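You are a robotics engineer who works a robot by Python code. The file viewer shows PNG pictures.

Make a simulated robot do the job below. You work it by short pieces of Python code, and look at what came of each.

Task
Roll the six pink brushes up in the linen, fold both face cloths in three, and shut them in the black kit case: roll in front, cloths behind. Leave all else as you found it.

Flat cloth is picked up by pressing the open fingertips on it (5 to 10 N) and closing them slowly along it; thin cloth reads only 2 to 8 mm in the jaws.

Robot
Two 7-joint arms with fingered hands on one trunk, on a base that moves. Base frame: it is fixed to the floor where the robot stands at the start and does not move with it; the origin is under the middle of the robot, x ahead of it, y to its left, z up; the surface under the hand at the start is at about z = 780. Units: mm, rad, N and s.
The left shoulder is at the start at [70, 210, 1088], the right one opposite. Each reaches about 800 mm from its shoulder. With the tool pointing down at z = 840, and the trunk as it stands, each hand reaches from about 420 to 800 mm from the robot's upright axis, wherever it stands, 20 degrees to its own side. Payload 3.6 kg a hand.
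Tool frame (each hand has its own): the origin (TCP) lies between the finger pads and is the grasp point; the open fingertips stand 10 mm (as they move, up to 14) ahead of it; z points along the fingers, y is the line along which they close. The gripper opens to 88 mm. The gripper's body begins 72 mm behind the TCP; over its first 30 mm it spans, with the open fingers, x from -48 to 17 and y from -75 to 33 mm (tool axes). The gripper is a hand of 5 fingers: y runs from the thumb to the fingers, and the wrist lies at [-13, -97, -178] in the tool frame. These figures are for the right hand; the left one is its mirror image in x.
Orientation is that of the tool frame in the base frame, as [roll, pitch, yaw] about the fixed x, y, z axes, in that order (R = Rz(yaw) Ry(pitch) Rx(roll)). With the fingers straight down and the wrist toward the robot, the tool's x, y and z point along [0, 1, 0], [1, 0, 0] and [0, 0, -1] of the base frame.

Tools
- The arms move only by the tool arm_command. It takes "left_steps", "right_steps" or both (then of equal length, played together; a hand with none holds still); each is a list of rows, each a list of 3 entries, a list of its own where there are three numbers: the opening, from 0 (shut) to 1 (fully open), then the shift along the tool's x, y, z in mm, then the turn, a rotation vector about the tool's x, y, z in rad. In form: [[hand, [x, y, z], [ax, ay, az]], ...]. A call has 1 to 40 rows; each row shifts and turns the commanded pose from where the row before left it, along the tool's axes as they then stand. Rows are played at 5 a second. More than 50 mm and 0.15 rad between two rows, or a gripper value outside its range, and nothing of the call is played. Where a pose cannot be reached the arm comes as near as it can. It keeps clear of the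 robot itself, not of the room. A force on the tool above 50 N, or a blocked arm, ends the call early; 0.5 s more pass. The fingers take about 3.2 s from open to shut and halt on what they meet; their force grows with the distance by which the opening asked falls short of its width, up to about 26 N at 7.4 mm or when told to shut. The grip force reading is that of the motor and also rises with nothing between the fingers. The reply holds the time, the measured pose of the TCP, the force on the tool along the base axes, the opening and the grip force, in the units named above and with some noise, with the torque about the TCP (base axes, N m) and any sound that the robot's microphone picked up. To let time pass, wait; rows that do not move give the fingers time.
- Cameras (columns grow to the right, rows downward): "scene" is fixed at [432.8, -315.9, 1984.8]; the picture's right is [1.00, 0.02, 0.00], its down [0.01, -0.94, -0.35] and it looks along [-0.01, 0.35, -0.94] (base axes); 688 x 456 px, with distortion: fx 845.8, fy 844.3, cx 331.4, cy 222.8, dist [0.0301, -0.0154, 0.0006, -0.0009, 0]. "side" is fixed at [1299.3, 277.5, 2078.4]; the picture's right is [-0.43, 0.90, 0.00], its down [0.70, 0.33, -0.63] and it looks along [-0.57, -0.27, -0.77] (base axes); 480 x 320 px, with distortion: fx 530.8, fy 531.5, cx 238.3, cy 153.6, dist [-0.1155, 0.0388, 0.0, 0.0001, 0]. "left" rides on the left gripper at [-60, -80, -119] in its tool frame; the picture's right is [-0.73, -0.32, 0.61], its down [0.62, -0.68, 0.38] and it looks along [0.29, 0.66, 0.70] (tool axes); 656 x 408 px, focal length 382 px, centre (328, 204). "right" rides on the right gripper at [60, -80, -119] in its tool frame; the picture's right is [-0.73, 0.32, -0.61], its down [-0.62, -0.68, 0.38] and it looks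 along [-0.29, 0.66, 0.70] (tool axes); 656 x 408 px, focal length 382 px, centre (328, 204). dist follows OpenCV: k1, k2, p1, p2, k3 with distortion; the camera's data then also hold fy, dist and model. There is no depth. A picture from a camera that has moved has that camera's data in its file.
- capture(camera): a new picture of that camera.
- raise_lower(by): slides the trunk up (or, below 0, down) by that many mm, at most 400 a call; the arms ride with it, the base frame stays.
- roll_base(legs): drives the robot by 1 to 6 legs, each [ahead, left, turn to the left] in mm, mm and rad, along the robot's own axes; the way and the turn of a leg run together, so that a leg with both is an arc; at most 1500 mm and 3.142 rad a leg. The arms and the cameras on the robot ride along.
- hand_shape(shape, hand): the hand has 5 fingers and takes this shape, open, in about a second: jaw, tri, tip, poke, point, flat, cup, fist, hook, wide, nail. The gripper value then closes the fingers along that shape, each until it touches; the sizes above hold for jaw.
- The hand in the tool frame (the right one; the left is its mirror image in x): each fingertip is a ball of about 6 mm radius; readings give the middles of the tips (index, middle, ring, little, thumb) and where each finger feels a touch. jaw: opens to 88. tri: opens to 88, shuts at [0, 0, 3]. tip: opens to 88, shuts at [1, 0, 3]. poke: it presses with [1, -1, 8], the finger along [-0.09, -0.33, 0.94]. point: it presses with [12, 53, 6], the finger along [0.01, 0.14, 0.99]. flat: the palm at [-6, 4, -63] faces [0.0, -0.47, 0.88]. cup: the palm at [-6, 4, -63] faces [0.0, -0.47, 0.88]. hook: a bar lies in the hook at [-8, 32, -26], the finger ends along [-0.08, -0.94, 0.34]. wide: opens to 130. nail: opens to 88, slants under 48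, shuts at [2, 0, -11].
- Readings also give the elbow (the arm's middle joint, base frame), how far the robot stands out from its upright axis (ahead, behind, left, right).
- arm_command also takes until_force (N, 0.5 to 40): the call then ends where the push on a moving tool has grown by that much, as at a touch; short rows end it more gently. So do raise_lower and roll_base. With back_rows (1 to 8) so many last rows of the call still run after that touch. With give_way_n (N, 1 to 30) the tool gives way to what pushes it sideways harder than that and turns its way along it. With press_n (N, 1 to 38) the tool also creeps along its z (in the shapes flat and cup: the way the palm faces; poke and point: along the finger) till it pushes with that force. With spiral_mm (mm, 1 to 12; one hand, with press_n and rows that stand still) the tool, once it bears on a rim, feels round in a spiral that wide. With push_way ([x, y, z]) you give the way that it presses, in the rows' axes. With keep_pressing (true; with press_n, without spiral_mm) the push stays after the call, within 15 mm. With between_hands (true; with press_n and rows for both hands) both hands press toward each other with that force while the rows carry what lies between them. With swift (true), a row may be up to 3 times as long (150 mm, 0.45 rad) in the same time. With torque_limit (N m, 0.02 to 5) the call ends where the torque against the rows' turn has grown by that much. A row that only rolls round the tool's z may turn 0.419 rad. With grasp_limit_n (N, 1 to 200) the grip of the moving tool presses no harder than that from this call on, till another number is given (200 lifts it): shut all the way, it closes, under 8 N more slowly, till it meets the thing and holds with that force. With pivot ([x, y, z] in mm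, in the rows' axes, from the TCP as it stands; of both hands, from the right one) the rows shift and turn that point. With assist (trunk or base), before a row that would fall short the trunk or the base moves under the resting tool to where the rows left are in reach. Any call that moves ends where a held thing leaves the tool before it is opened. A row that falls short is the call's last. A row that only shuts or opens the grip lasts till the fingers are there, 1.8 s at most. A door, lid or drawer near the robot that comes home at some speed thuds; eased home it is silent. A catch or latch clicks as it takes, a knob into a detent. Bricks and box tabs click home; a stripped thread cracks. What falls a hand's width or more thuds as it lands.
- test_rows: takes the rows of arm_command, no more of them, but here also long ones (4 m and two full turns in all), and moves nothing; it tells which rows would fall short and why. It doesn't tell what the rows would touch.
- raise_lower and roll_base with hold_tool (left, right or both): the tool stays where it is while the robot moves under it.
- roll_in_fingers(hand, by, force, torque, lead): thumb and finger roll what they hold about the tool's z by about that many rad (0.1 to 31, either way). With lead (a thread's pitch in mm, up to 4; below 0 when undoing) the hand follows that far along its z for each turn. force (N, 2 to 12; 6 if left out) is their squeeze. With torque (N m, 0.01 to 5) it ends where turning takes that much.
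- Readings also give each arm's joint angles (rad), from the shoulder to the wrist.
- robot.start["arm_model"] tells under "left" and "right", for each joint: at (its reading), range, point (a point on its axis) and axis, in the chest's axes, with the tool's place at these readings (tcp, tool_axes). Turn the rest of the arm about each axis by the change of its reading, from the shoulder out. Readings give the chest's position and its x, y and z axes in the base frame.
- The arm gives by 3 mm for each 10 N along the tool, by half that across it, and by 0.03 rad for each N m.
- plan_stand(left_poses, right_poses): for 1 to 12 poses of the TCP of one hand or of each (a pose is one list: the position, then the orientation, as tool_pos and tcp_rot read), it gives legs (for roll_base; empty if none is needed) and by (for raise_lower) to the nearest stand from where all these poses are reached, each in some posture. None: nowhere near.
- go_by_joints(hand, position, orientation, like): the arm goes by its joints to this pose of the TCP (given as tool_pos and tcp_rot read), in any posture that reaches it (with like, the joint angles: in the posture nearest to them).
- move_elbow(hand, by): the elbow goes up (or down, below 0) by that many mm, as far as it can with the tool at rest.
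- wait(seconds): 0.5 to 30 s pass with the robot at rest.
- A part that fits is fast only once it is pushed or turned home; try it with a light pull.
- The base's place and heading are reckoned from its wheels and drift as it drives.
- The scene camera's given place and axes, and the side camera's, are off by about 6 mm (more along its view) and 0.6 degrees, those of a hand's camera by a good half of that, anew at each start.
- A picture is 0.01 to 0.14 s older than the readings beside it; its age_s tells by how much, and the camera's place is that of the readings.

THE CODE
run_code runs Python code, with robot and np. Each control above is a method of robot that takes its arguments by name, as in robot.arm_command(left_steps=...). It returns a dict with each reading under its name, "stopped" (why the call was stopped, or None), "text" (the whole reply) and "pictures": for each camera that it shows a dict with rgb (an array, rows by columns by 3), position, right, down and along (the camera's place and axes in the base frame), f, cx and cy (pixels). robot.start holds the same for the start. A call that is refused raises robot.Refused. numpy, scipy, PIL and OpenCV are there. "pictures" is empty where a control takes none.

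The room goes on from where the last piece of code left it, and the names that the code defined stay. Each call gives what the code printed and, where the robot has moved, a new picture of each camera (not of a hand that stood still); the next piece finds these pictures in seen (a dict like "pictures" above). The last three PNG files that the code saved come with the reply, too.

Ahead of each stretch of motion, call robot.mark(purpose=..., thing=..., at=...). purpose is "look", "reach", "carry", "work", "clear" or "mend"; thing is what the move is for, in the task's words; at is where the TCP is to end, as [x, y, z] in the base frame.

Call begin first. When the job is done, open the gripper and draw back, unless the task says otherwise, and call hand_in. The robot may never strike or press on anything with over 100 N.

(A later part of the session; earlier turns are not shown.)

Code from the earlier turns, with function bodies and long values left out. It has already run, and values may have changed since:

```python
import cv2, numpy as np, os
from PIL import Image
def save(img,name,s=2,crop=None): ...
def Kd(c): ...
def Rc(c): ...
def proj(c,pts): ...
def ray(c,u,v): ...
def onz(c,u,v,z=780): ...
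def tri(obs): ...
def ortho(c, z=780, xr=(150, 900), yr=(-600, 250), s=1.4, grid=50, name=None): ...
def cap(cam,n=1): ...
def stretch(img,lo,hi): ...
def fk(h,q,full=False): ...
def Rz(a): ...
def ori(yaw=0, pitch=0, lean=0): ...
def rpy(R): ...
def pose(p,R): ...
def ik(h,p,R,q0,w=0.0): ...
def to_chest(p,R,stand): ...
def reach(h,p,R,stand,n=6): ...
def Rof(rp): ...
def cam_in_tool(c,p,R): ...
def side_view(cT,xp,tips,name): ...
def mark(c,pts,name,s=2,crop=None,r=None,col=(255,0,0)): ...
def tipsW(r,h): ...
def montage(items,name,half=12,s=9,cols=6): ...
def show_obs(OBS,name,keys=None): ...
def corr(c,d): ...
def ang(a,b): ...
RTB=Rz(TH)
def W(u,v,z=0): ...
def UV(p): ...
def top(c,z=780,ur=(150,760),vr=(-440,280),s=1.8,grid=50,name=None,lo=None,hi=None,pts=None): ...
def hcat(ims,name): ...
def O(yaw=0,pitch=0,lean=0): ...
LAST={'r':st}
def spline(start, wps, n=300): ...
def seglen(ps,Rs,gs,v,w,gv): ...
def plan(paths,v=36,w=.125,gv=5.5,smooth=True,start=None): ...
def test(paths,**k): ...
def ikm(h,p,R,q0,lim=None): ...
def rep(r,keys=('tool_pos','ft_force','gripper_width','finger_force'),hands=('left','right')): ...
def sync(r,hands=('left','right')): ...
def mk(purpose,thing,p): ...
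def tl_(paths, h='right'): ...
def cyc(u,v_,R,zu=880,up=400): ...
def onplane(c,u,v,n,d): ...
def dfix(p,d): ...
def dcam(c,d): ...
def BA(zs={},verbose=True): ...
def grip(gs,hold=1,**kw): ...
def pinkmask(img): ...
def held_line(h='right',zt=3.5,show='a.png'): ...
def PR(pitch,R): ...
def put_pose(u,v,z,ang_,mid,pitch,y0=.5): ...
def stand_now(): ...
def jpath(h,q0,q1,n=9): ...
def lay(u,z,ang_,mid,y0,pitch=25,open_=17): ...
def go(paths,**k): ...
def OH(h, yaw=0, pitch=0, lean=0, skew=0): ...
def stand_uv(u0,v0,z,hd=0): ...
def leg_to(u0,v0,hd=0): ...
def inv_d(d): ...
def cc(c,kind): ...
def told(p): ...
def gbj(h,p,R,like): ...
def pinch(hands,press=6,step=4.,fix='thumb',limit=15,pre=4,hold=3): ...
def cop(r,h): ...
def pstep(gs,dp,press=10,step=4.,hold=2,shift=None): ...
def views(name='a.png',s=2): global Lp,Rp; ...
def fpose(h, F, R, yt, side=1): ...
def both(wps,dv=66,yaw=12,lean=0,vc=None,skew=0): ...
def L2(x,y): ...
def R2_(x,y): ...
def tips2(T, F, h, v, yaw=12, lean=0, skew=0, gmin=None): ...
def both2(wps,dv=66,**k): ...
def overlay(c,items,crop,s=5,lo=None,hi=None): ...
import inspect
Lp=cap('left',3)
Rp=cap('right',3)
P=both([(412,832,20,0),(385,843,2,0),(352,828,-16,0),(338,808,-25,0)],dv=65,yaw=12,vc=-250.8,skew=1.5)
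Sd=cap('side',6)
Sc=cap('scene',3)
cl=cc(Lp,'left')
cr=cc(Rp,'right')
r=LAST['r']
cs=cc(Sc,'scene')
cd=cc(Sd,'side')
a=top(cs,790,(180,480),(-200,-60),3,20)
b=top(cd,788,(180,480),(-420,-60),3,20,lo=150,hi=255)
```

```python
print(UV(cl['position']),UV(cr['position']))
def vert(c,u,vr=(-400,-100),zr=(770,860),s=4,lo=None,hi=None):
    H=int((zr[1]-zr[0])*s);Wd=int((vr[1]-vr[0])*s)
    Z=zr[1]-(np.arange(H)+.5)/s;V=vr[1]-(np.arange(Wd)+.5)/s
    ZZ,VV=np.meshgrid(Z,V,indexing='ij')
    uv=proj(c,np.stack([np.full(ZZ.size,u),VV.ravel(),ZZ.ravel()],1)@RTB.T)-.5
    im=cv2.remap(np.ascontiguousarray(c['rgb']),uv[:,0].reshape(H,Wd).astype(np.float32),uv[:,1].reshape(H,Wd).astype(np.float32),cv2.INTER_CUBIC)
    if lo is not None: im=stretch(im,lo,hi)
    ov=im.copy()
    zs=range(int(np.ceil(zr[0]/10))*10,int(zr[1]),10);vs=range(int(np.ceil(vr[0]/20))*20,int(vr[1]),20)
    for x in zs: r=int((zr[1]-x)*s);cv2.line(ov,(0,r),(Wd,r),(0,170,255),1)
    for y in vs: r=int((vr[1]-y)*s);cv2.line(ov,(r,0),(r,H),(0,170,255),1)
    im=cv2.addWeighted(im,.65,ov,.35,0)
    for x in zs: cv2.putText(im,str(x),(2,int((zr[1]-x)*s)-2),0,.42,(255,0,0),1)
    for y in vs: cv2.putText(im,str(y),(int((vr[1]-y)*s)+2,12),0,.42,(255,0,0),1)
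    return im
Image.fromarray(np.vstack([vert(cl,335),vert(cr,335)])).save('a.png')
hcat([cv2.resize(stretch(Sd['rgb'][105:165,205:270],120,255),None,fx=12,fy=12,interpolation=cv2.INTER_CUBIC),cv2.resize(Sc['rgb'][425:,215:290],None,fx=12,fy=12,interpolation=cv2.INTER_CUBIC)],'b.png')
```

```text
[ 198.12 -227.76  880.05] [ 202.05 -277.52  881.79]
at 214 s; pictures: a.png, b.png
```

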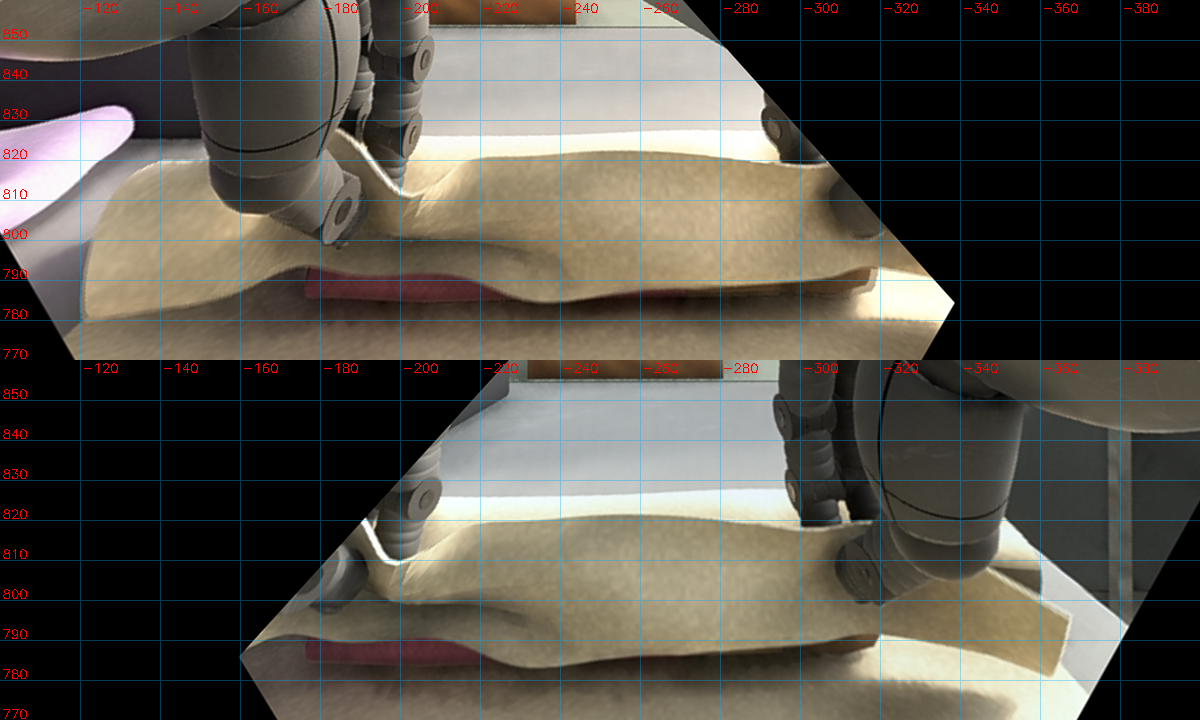

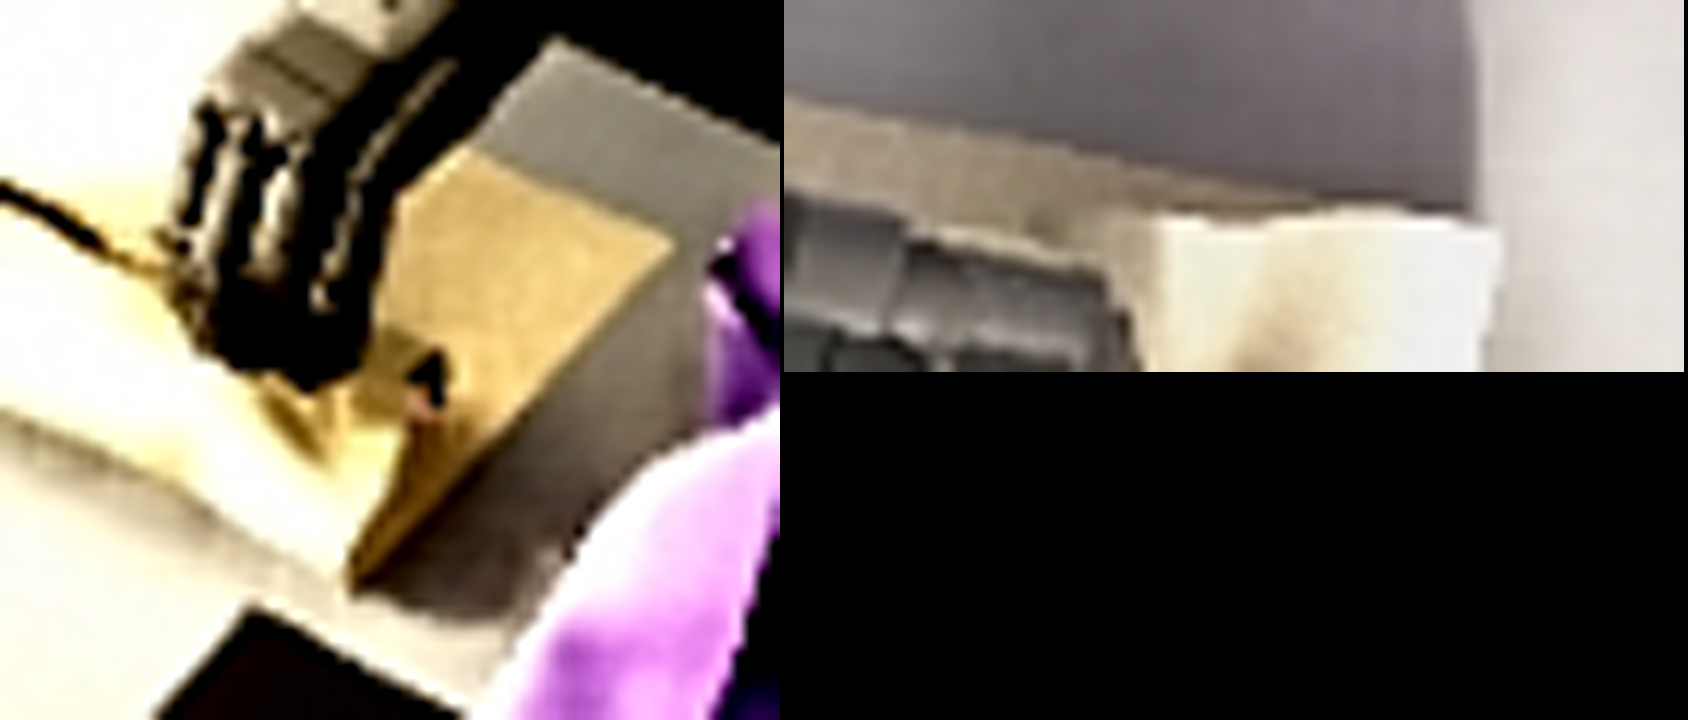

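```python
sync(LAST['r'])
P=both([(316,806,-26,0),(308,797,-24,0),(312,792,-20,0),(340,791.8,-20,0),(374,791.8,-20,0)],dv=65.3,yaw=12,vc=-250.7,skew=1.5)
mk('work','linen',P['right'][-1][0])
r=go(P,v=9,w=.09)
Lp=cap('left',2);Rp=cap('right',2);Sd=cap('side',5);Sc=cap('scene',2)
hcat([cv2.resize(Lp['rgb'],None,fx=1.4,fy=1.4,interpolation=cv2.INTER_CUBIC),cv2.resize(Rp['rgb'],None,fx=1.4,fy=1.4,interpolation=cv2.INTER_CUBIC)],'a.png')
cs=cc(Sc,'scene');cd=cc(Sd,'side');cl=cc(Lp,'left');cr=cc(Rp,'right')
hcat([top(cs,790,(180,480),(-200,-60),2.5,20),top(cd,788,(180,480),(-420,-60),2.5,20,lo=150,hi=255)],'b.png')
Image.fromarray(np.vstack([vert(cl,385),vert(cr,385)])).save('c.png')
```

```text
rows 12 t 216.6 stopped: None
  left uvz [ 370.   -186.54  798.1 ] ypl [-11.11 -19.98   4.02] F [-4.1   0.41 16.3 ] w 6.2 grip 9.9 {'left_touch': [None, [10.0, 19.5, 1.2], None, None, None]}
  right uvz [ 374.87 -315.49  794.4 ] ypl [ 14.2  -19.98  -4.33] F [-1.96 -1.8   4.7 ] w 4.4 grip 9.8 {'right_touch': [[1.4, 10.1, 7.6], None, None, None, None]}
  !! left off by 6.8
at 217 s; pictures: scene, right, left, side, a.png, b.png, c.png
```

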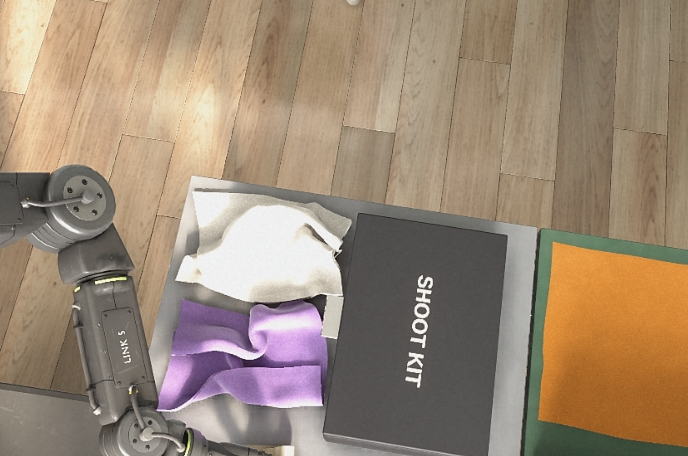

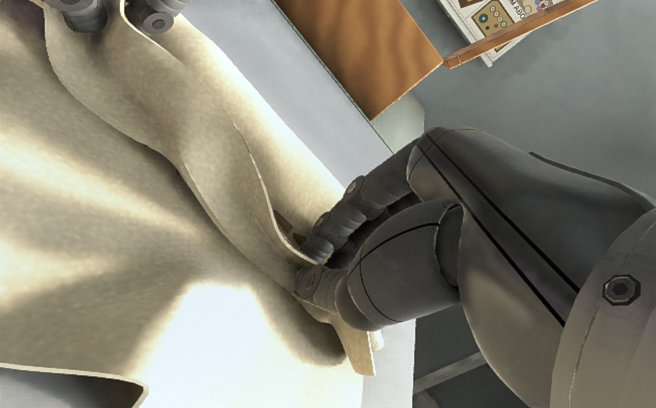

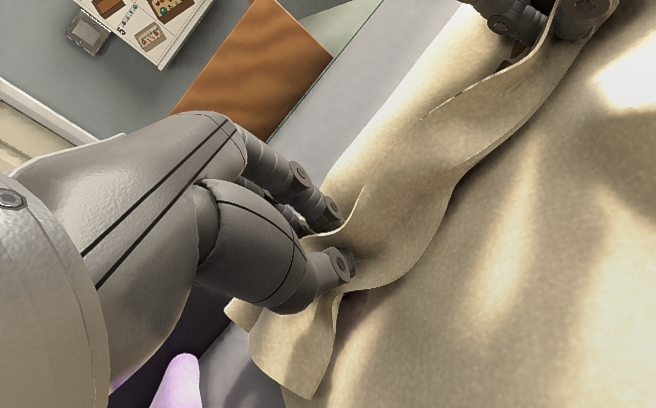

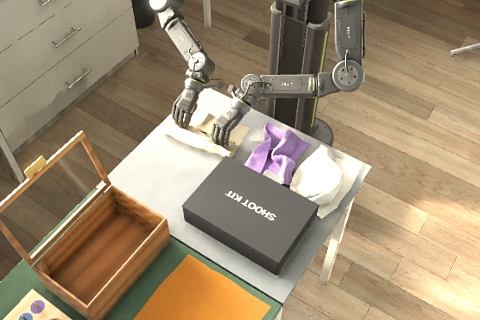

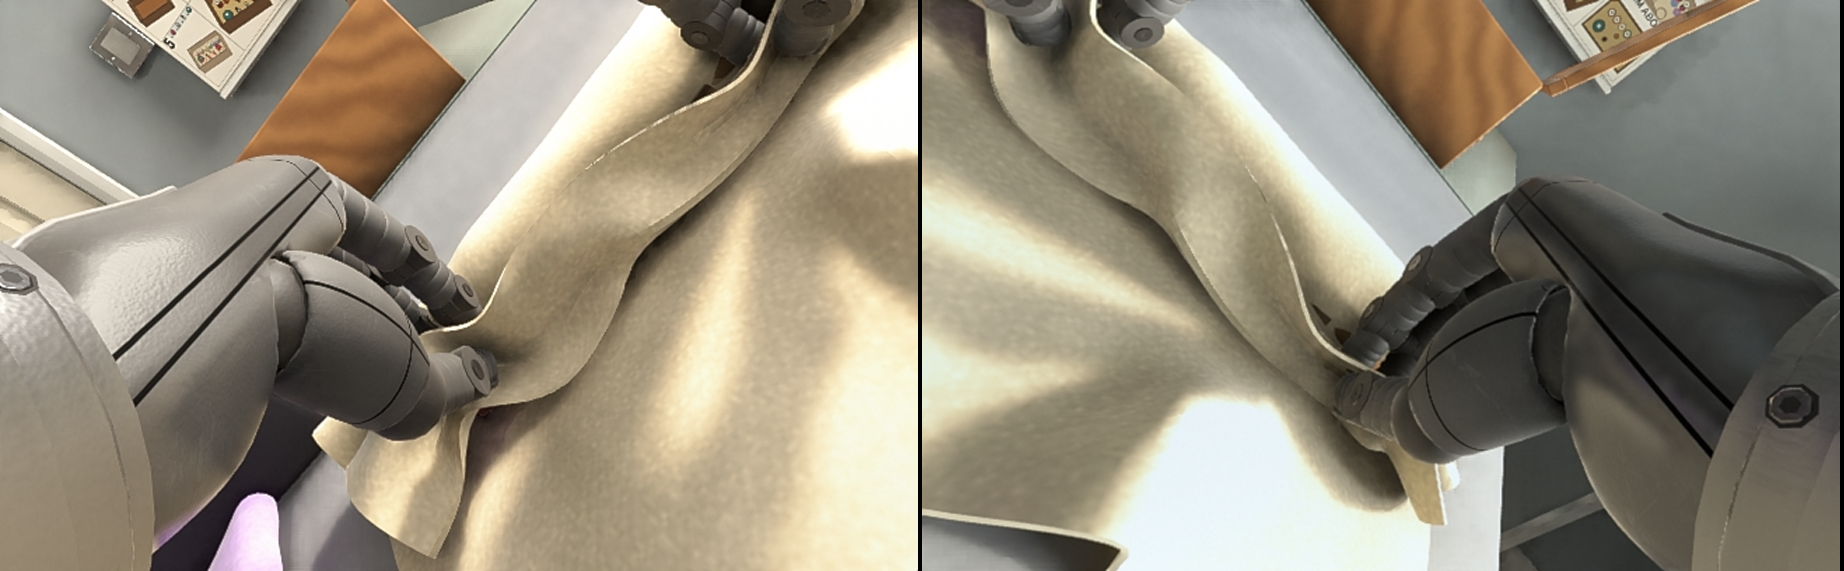

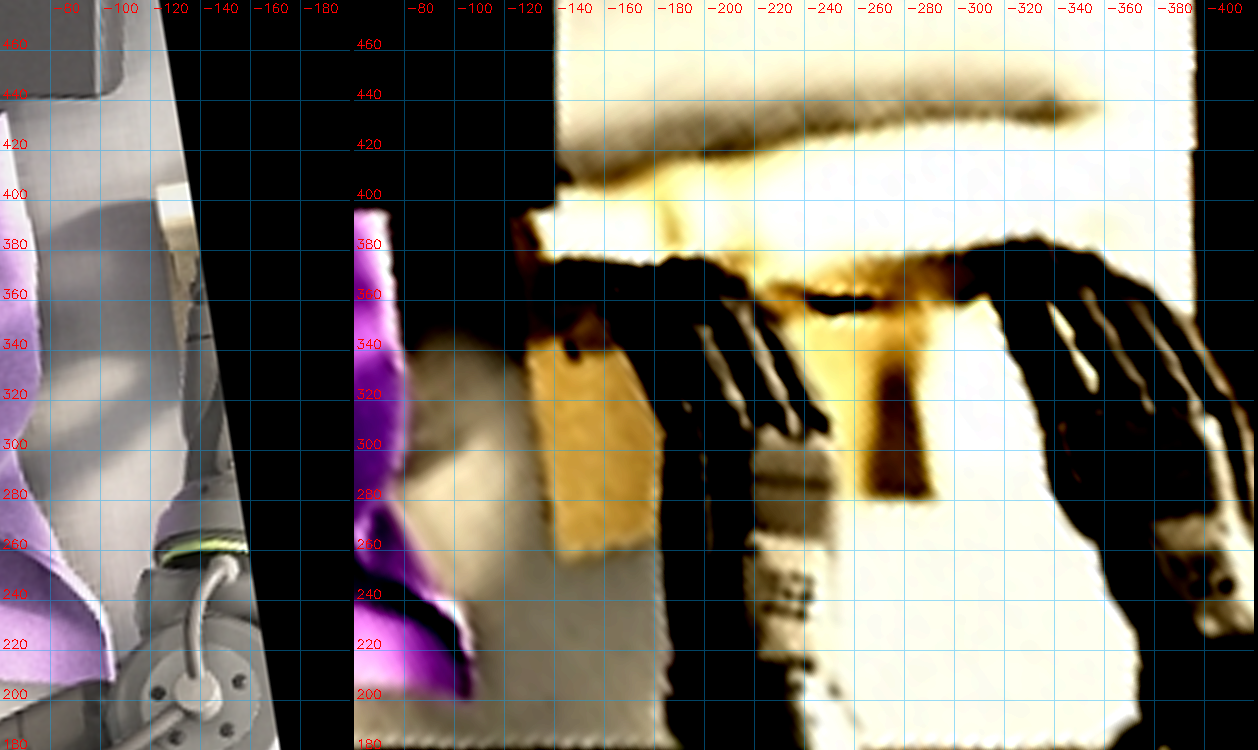

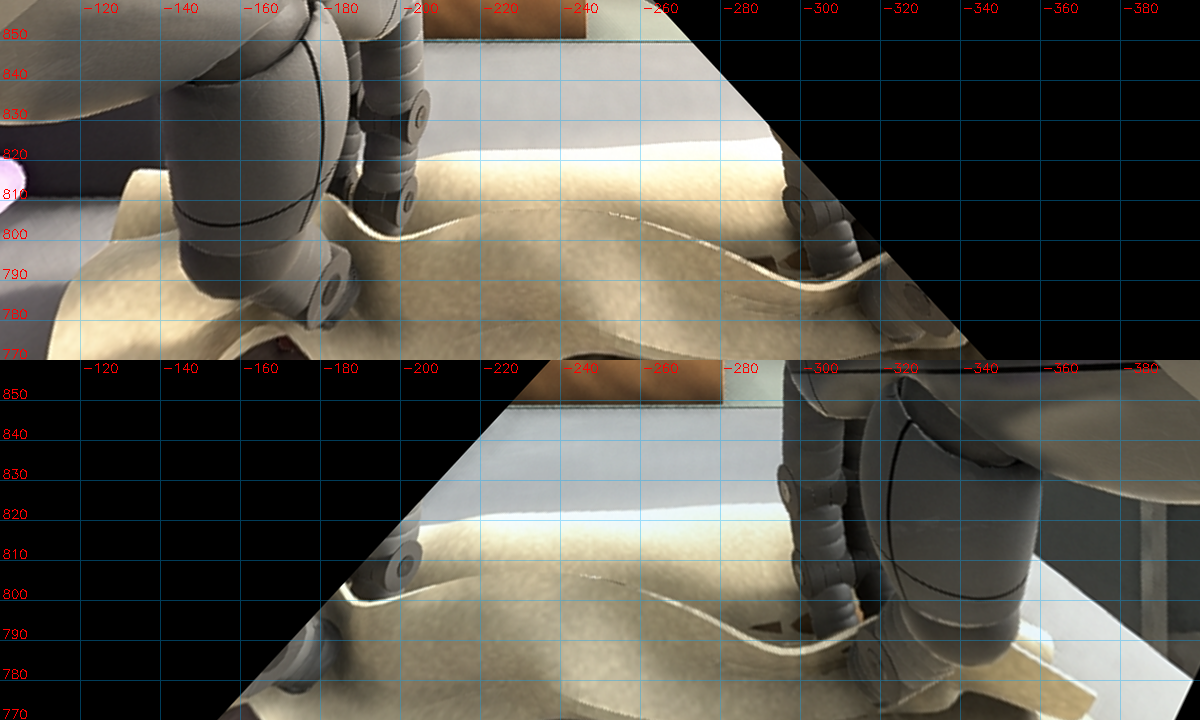

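```python
Lp=cap('left',6);Rp=cap('right',6)
hcat([cv2.resize(stretch(Lp['rgb'][0:130,450:620],0,180),None,fx=5,fy=5,interpolation=cv2.INTER_CUBIC),cv2.resize(stretch(Rp['rgb'][170:320,230:400],0,160),None,fx=5,fy=5,interpolation=cv2.INTER_CUBIC)],'a.png')
hcat([cv2.resize(stretch(Lp['rgb'][190:408,210:450],0,200),None,fx=4,fy=4,interpolation=cv2.INTER_CUBIC),cv2.resize(stretch(Rp['rgb'][0:180,20:240],0,200),None,fx=4,fy=4,interpolation=cv2.INTER_CUBIC)],'b.png')
r=LAST['r']
for h in('left','right'): print(h,np.round([UV(x) for x in tipsW(r,h)],1))
cl=cc(Lp,'left');cr=cc(Rp,'right')
hcat([top(cl,784,(230,480),(-400,-100),2.4,20),top(cr,784,(230,480),(-400,-100),2.4,20)],'c.png')
```

```text
left [[ 379.5 -195.   797.3]
 [ 378.1 -178.6  799.4]
 [ 376.4 -164.1  800.1]
 [ 376.1 -153.1  810.7]
 [ 368.  -186.9  796.9]]
right [[ 381.7 -309.8  794.3]
 [ 384.1 -322.1  794.9]
 [ 383.8 -337.   795.9]
 [ 383.2 -348.4  808.2]
 [ 370.4 -315.3  791.6]]
at 217 s; pictures: a.png, b.png, c.png
```

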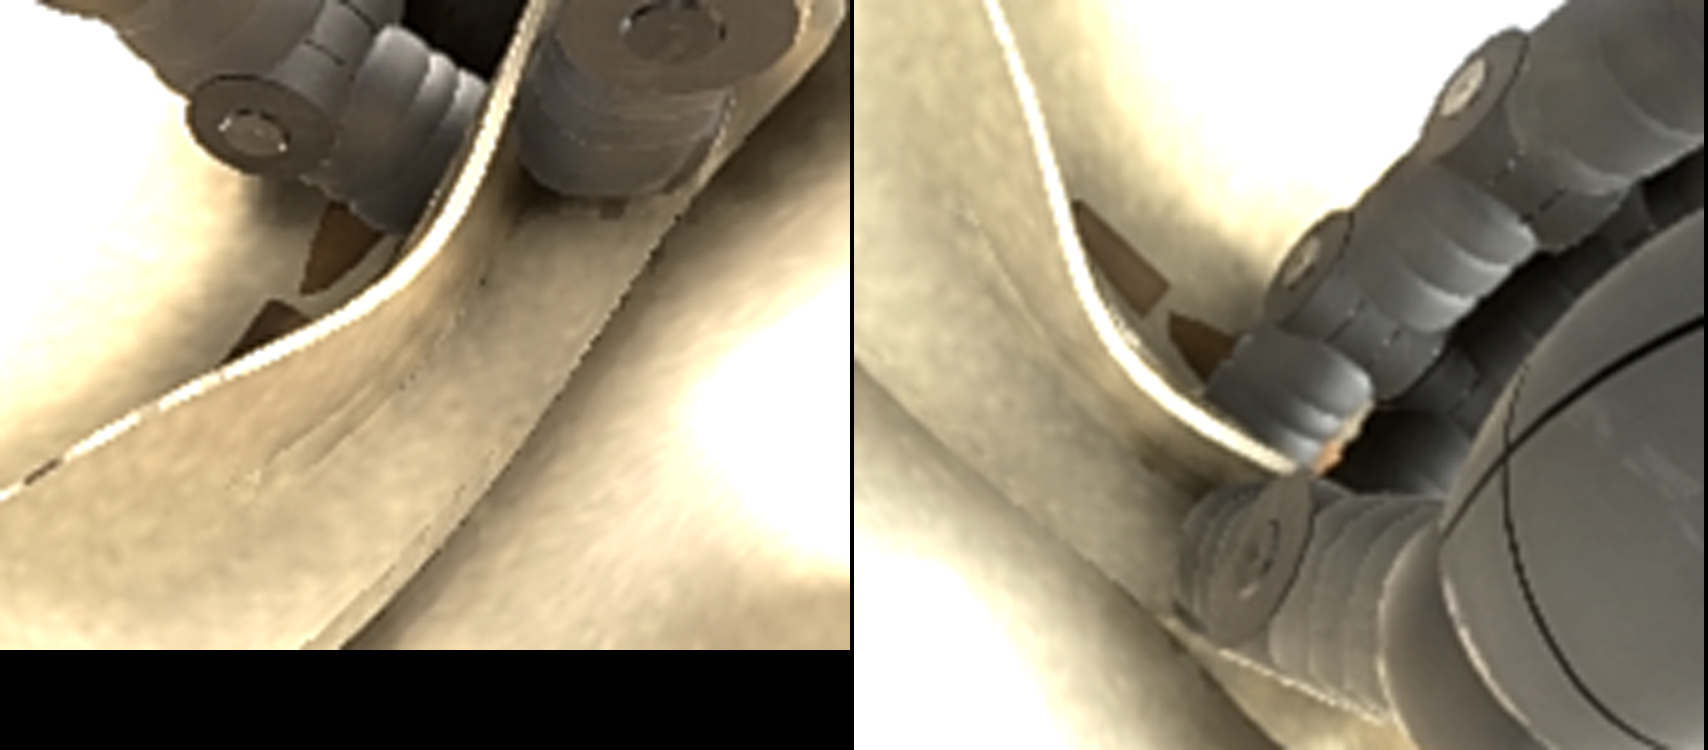

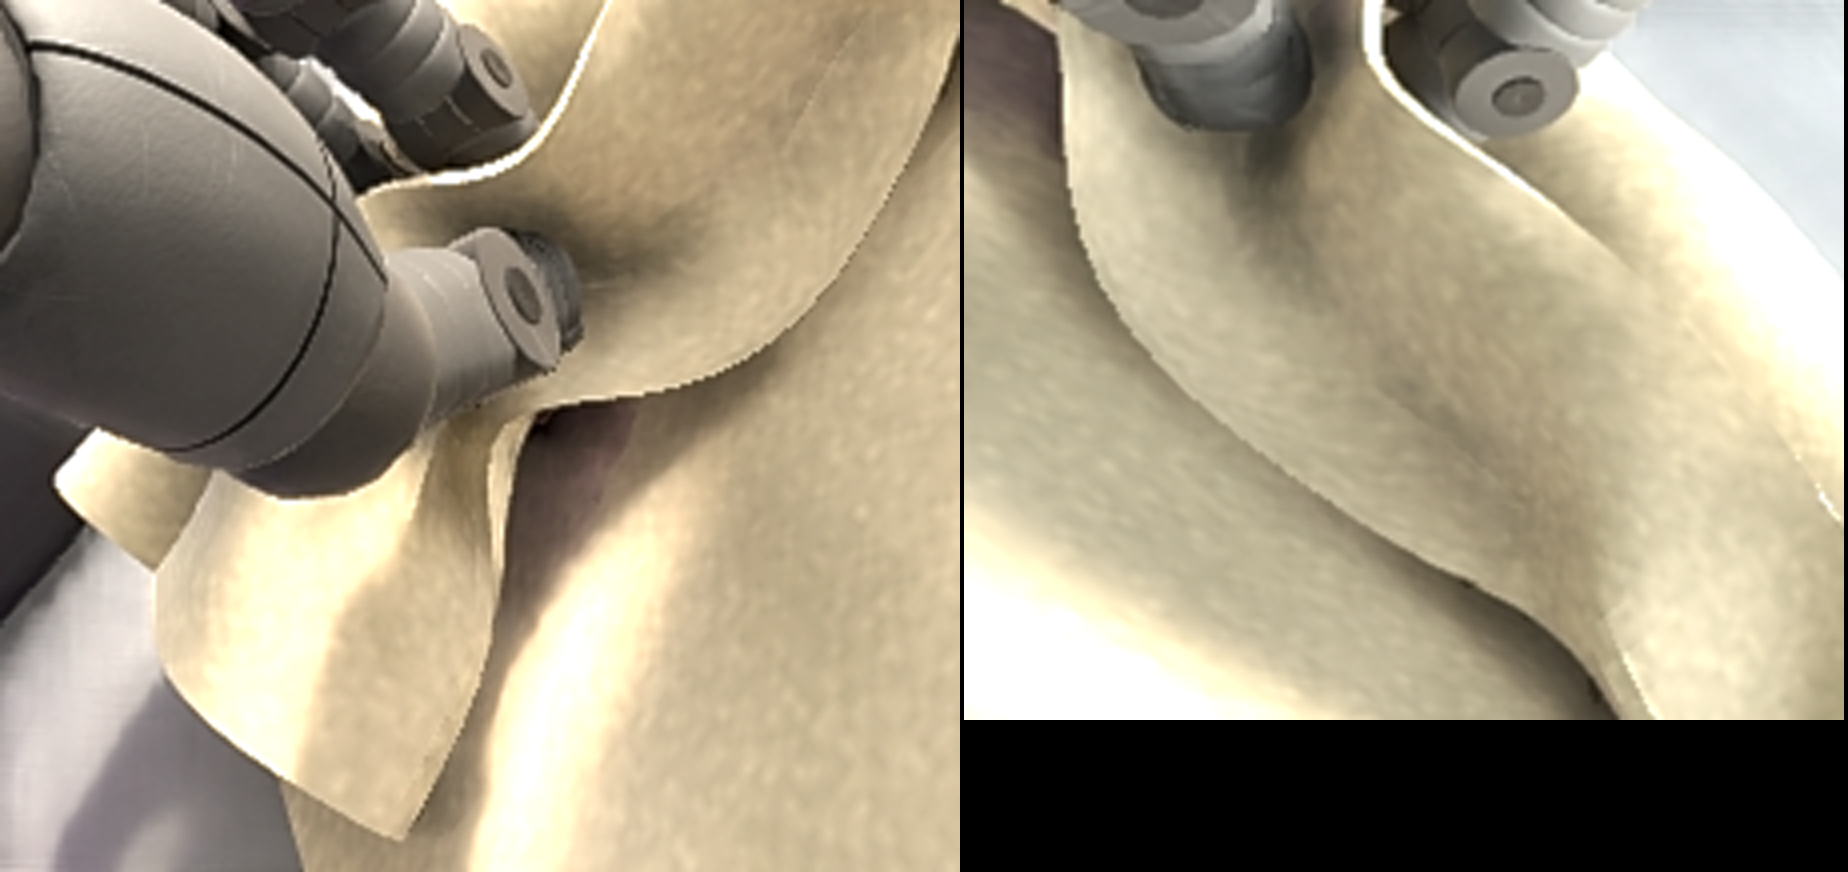

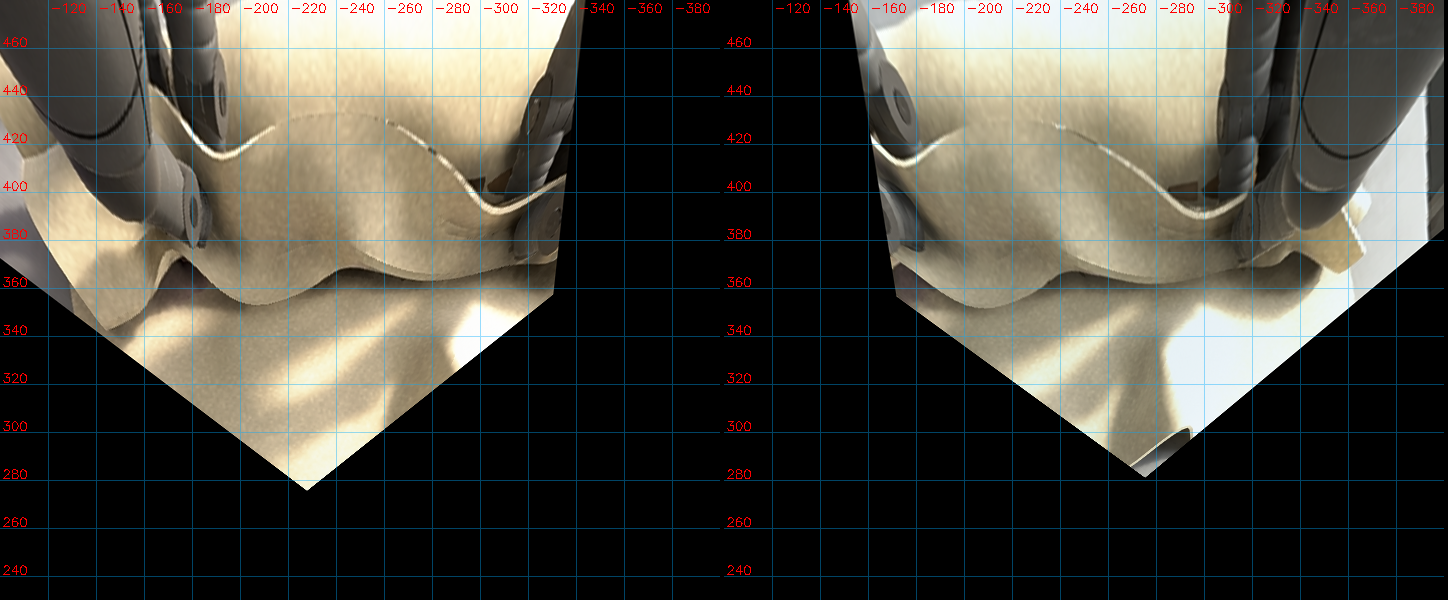

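```python
sync(LAST['r'])
P=both([(372,815,-18,0),(392,858,-8,0),(435,876,2,0),(480,868,8,0)],dv=65,yaw=12,vc=-250.8,skew=1.5)
mk('mend','linen',P['right'][-1][0])
r=go(P,v=18,w=.09)
def look(ur=(230,520),vr=(-400,-100),z=787,s=2.4,side=True):
    global Lp,Rp,Sd,cl,cr,cd
    Lp=cap('left',2);Rp=cap('right',2);cl=cc(Lp,'left');cr=cc(Rp,'right')
    hcat([cv2.resize(Lp['rgb'],None,fx=1.4,fy=1.4,interpolation=cv2.INTER_CUBIC),cv2.resize(Rp['rgb'],None,fx=1.4,fy=1.4,interpolation=cv2.INTER_CUBIC)],'a.png')
    hcat([top(cl,z,ur,vr,s,20),top(cr,z,ur,vr,s,20)],'b.png')
    if side:
        Sd=cap('side',5);cd=cc(Sd,'side')
        hcat([top(cd,z,ur,(vr[0]-20,vr[1]+20),s,20,lo=150,hi=255),cv2.resize(Sd['rgb'][50:200,130:300],None,fx=4.5,fy=4.5,interpolation=cv2.INTER_CUBIC)],'c.png')
look()
```

```text
rows 9 t 219.6 stopped: None
  left uvz [ 481.37 -185.15  860.3 ] ypl [-10.68   8.4   -1.39] F [-0.1  -0.01 -0.4 ] w 1.2 grip 4.6 {}
  right uvz [ 483.99 -316.04  864.4 ] ypl [13.91  8.28  1.51] F [-1.26  0.32  0.2 ] w 2.3 grip 4.5 {}
  !! left off by 8.3
  !! right off by 4.3
at 220 s; pictures: scene, right, left, side, a.png, b.png, c.png
```

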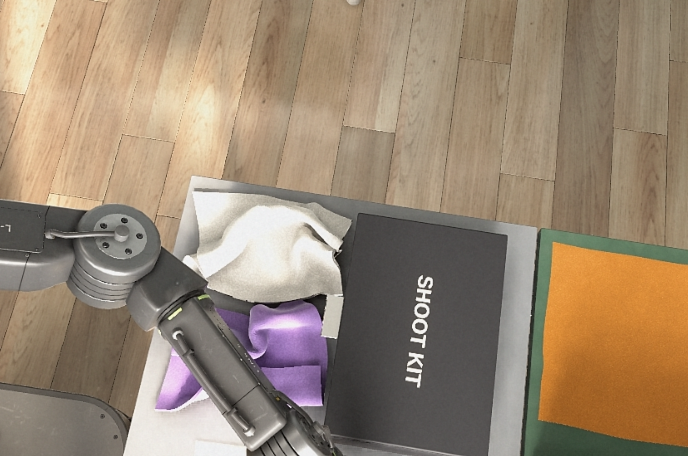

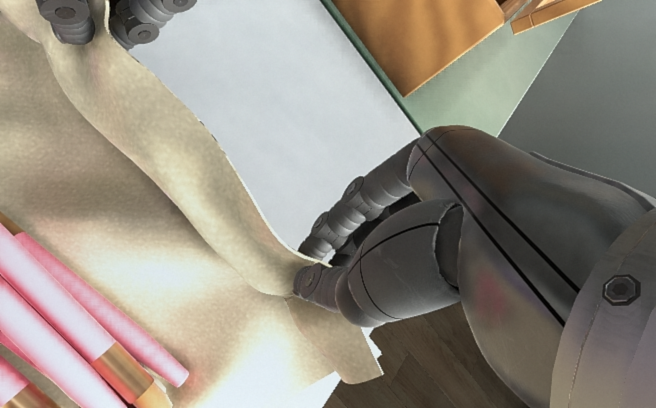

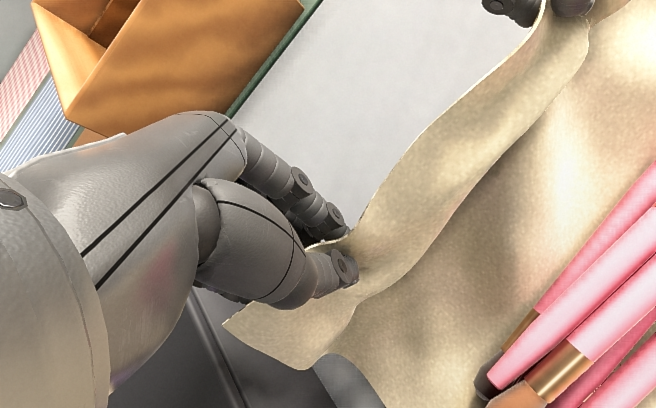

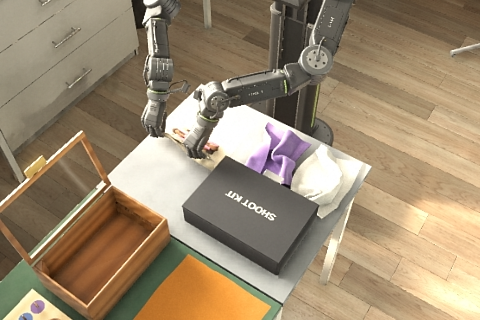

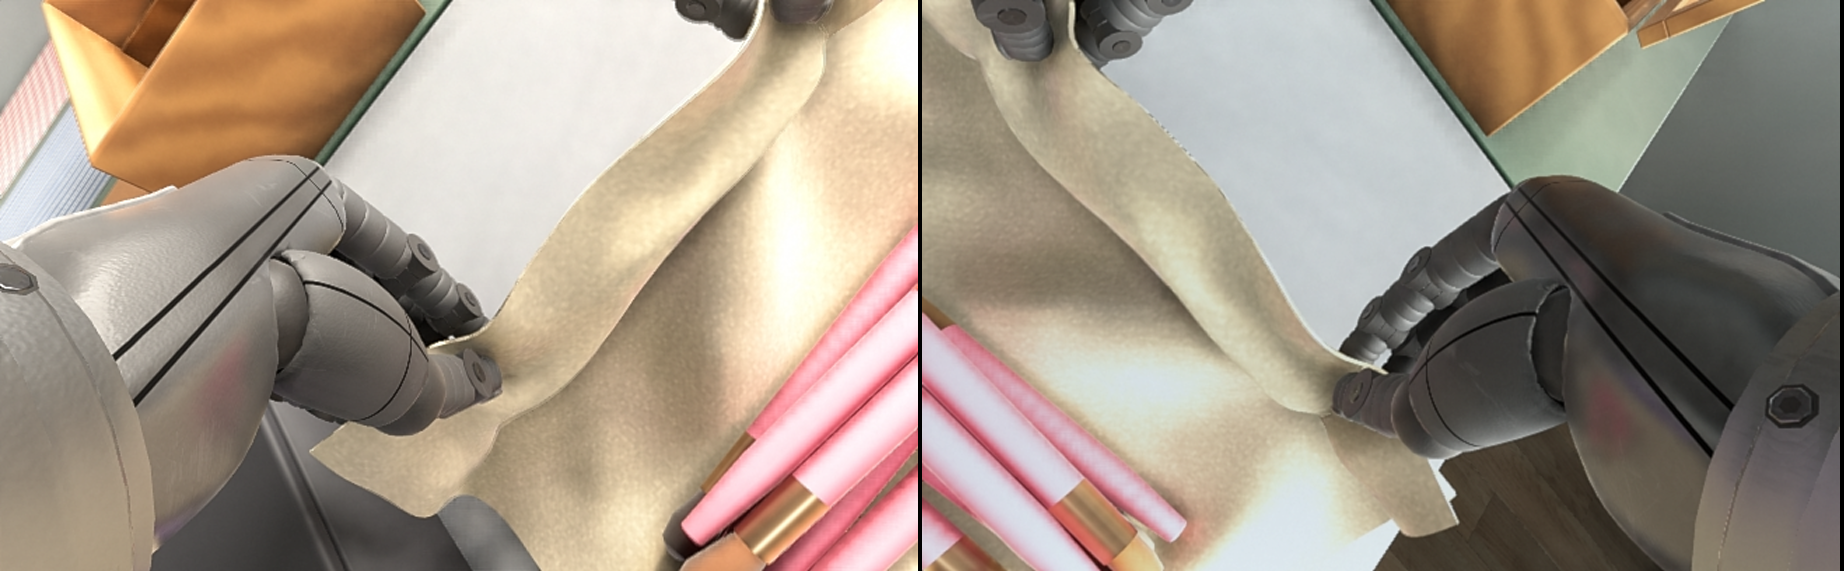

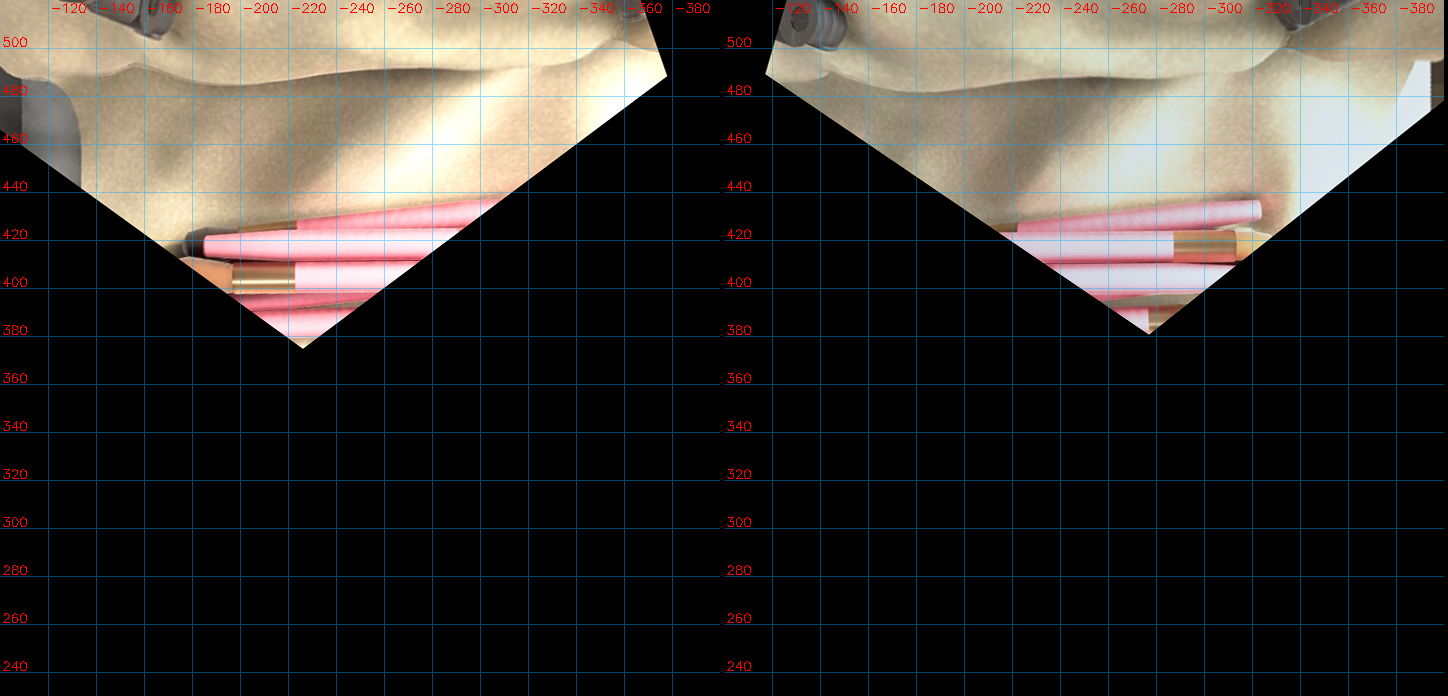

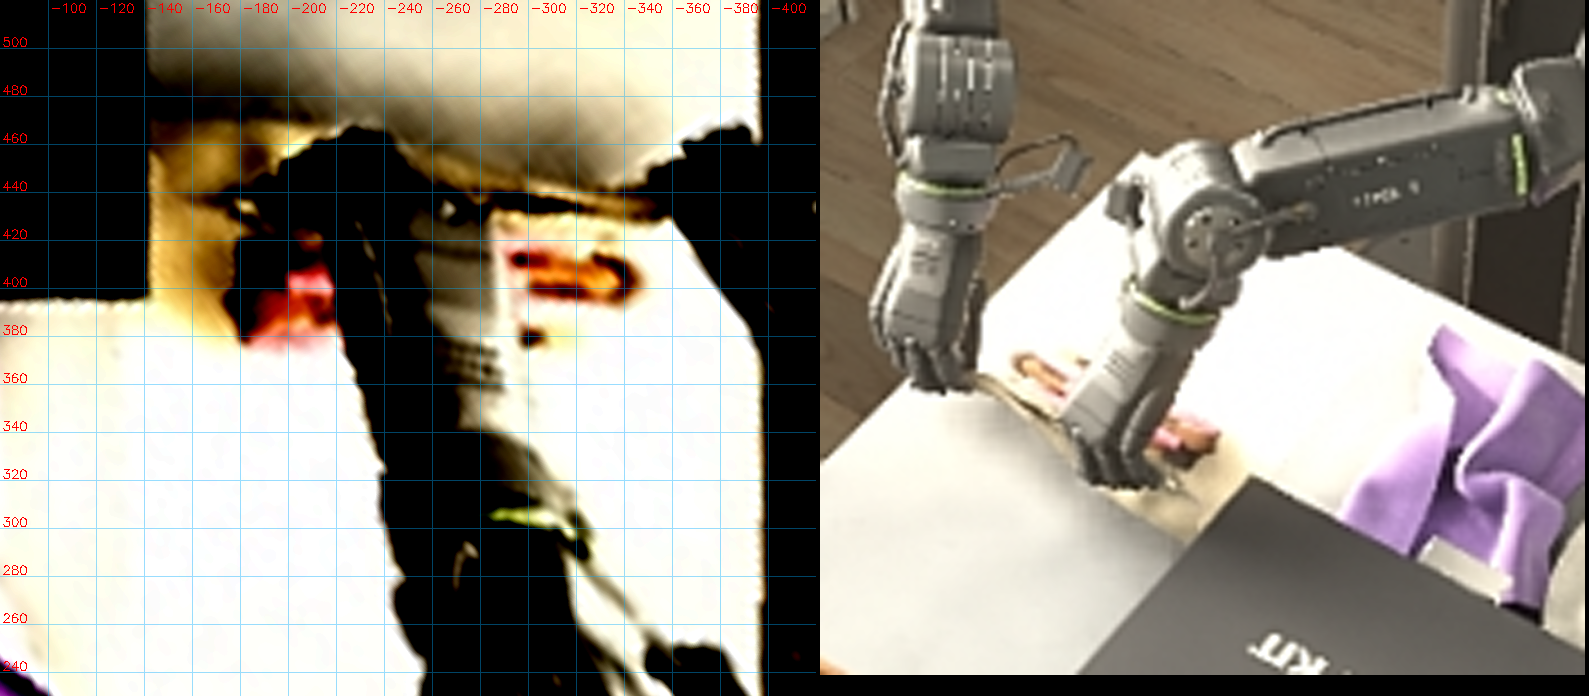

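```python
sync(LAST['r'])
Sc=cap('scene',3);cs=cc(Sc,'scene');Sd=cap('side',10);cd=cc(Sd,'side')
hcat([top(cs,782,(180,520),(-200,-60),2.5,20,lo=150,hi=255),top(cd,782,(180,520),(-420,-60),2.5,20,lo=225,hi=255)],'a.png')
Image.fromarray(np.vstack([vert(cl,483,zr=(775,890),s=3.5),vert(cr,483,zr=(775,890),s=3.5)])).save('b.png')
r=LAST['r']
for h in('left','right'): print(h,np.round([UV(x) for x in tipsW(r,h)],1),r[h+'_joint angles'],UV(r[h+'_elbow']))
```

```text
left [[ 486.1 -191.6  855.2]
 [ 487.2 -177.1  856.4]
 [ 485.8 -163.4  859.2]
 [ 491.  -150.   870.1]
 [ 477.7 -184.6  859.9]] [1.108, 0.29, -1.264, 1.094, 0.836, -1.073, 0.632] [ 179.13   19.06 1084.  ]
right [[ 489.7 -308.9  860.3]
 [ 491.3 -324.   859.9]
 [ 491.9 -337.4  862. ]
 [ 496.9 -348.9  872.7]
 [ 478.7 -315.9  864.1]] [1.089, 0.307, -1.216, 1.114, 0.827, -1.087, 0.585] [ 186.41 -529.64 1081.  ]
at 220 s; pictures: a.png, b.png
```

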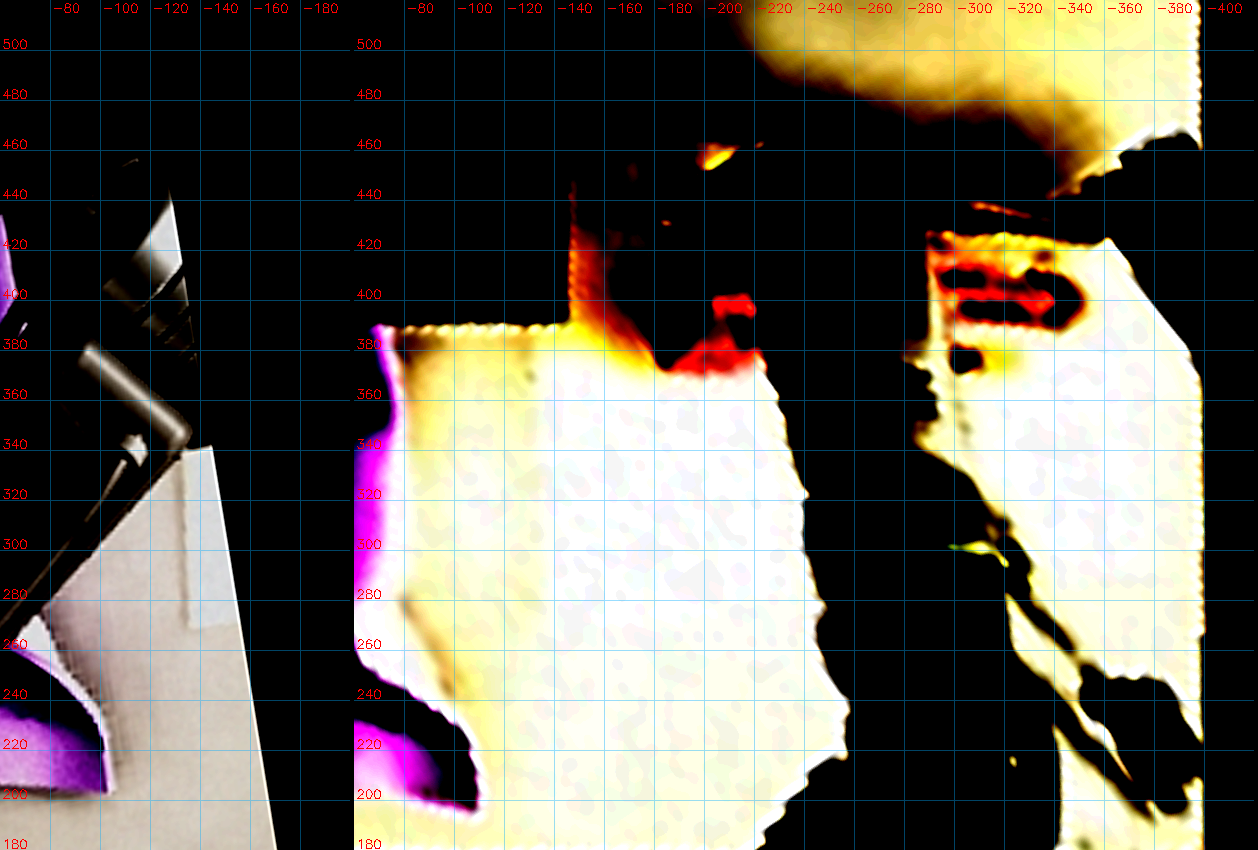

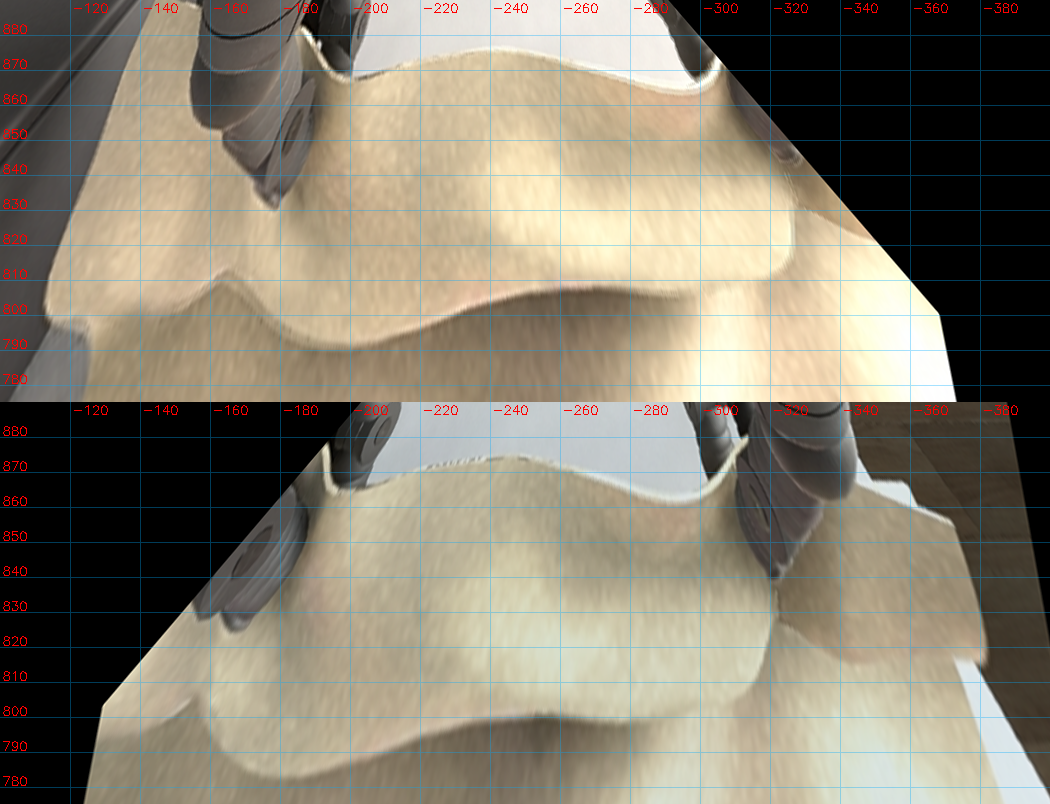

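```python
P=both([(508,853,8,0)],dv=65.4,yaw=12,vc=-250.6,skew=1.5)
pL=P['left'][0];pR=P['right'][0]
R0=OH('right',0,-4,0)
P={'left':[pL]*5,'right':[pR,(W(505,-316,858),pR[1],24),(W(485,-316,890),OH('right',10,4),28),(W(400,-296,875),OH('right',4,-4),20),(W(338,-240,818),R0,10)]}
mk('mend','pink brushes',P['right'][-1][0])
r=go(P,v=26,w=.1)
look(ur=(280,560))
```

```text
rows 15 t 224.3 stopped: None
  left uvz [ 506.61 -185.01  851.6 ] ypl [-10.71   7.82  -1.68] F [-0.31  0.06 -0.3 ] w 0.2 grip 4.2 {}
  right uvz [ 338.37 -239.16  817.9 ] ypl [-0.12 -4.1   0.11] F [-0.35 -1.06  0.  ] w 10.8 grip 0.0 {}
at 224 s; pictures: scene, right, left, side, a.png, b.png, c.png
```

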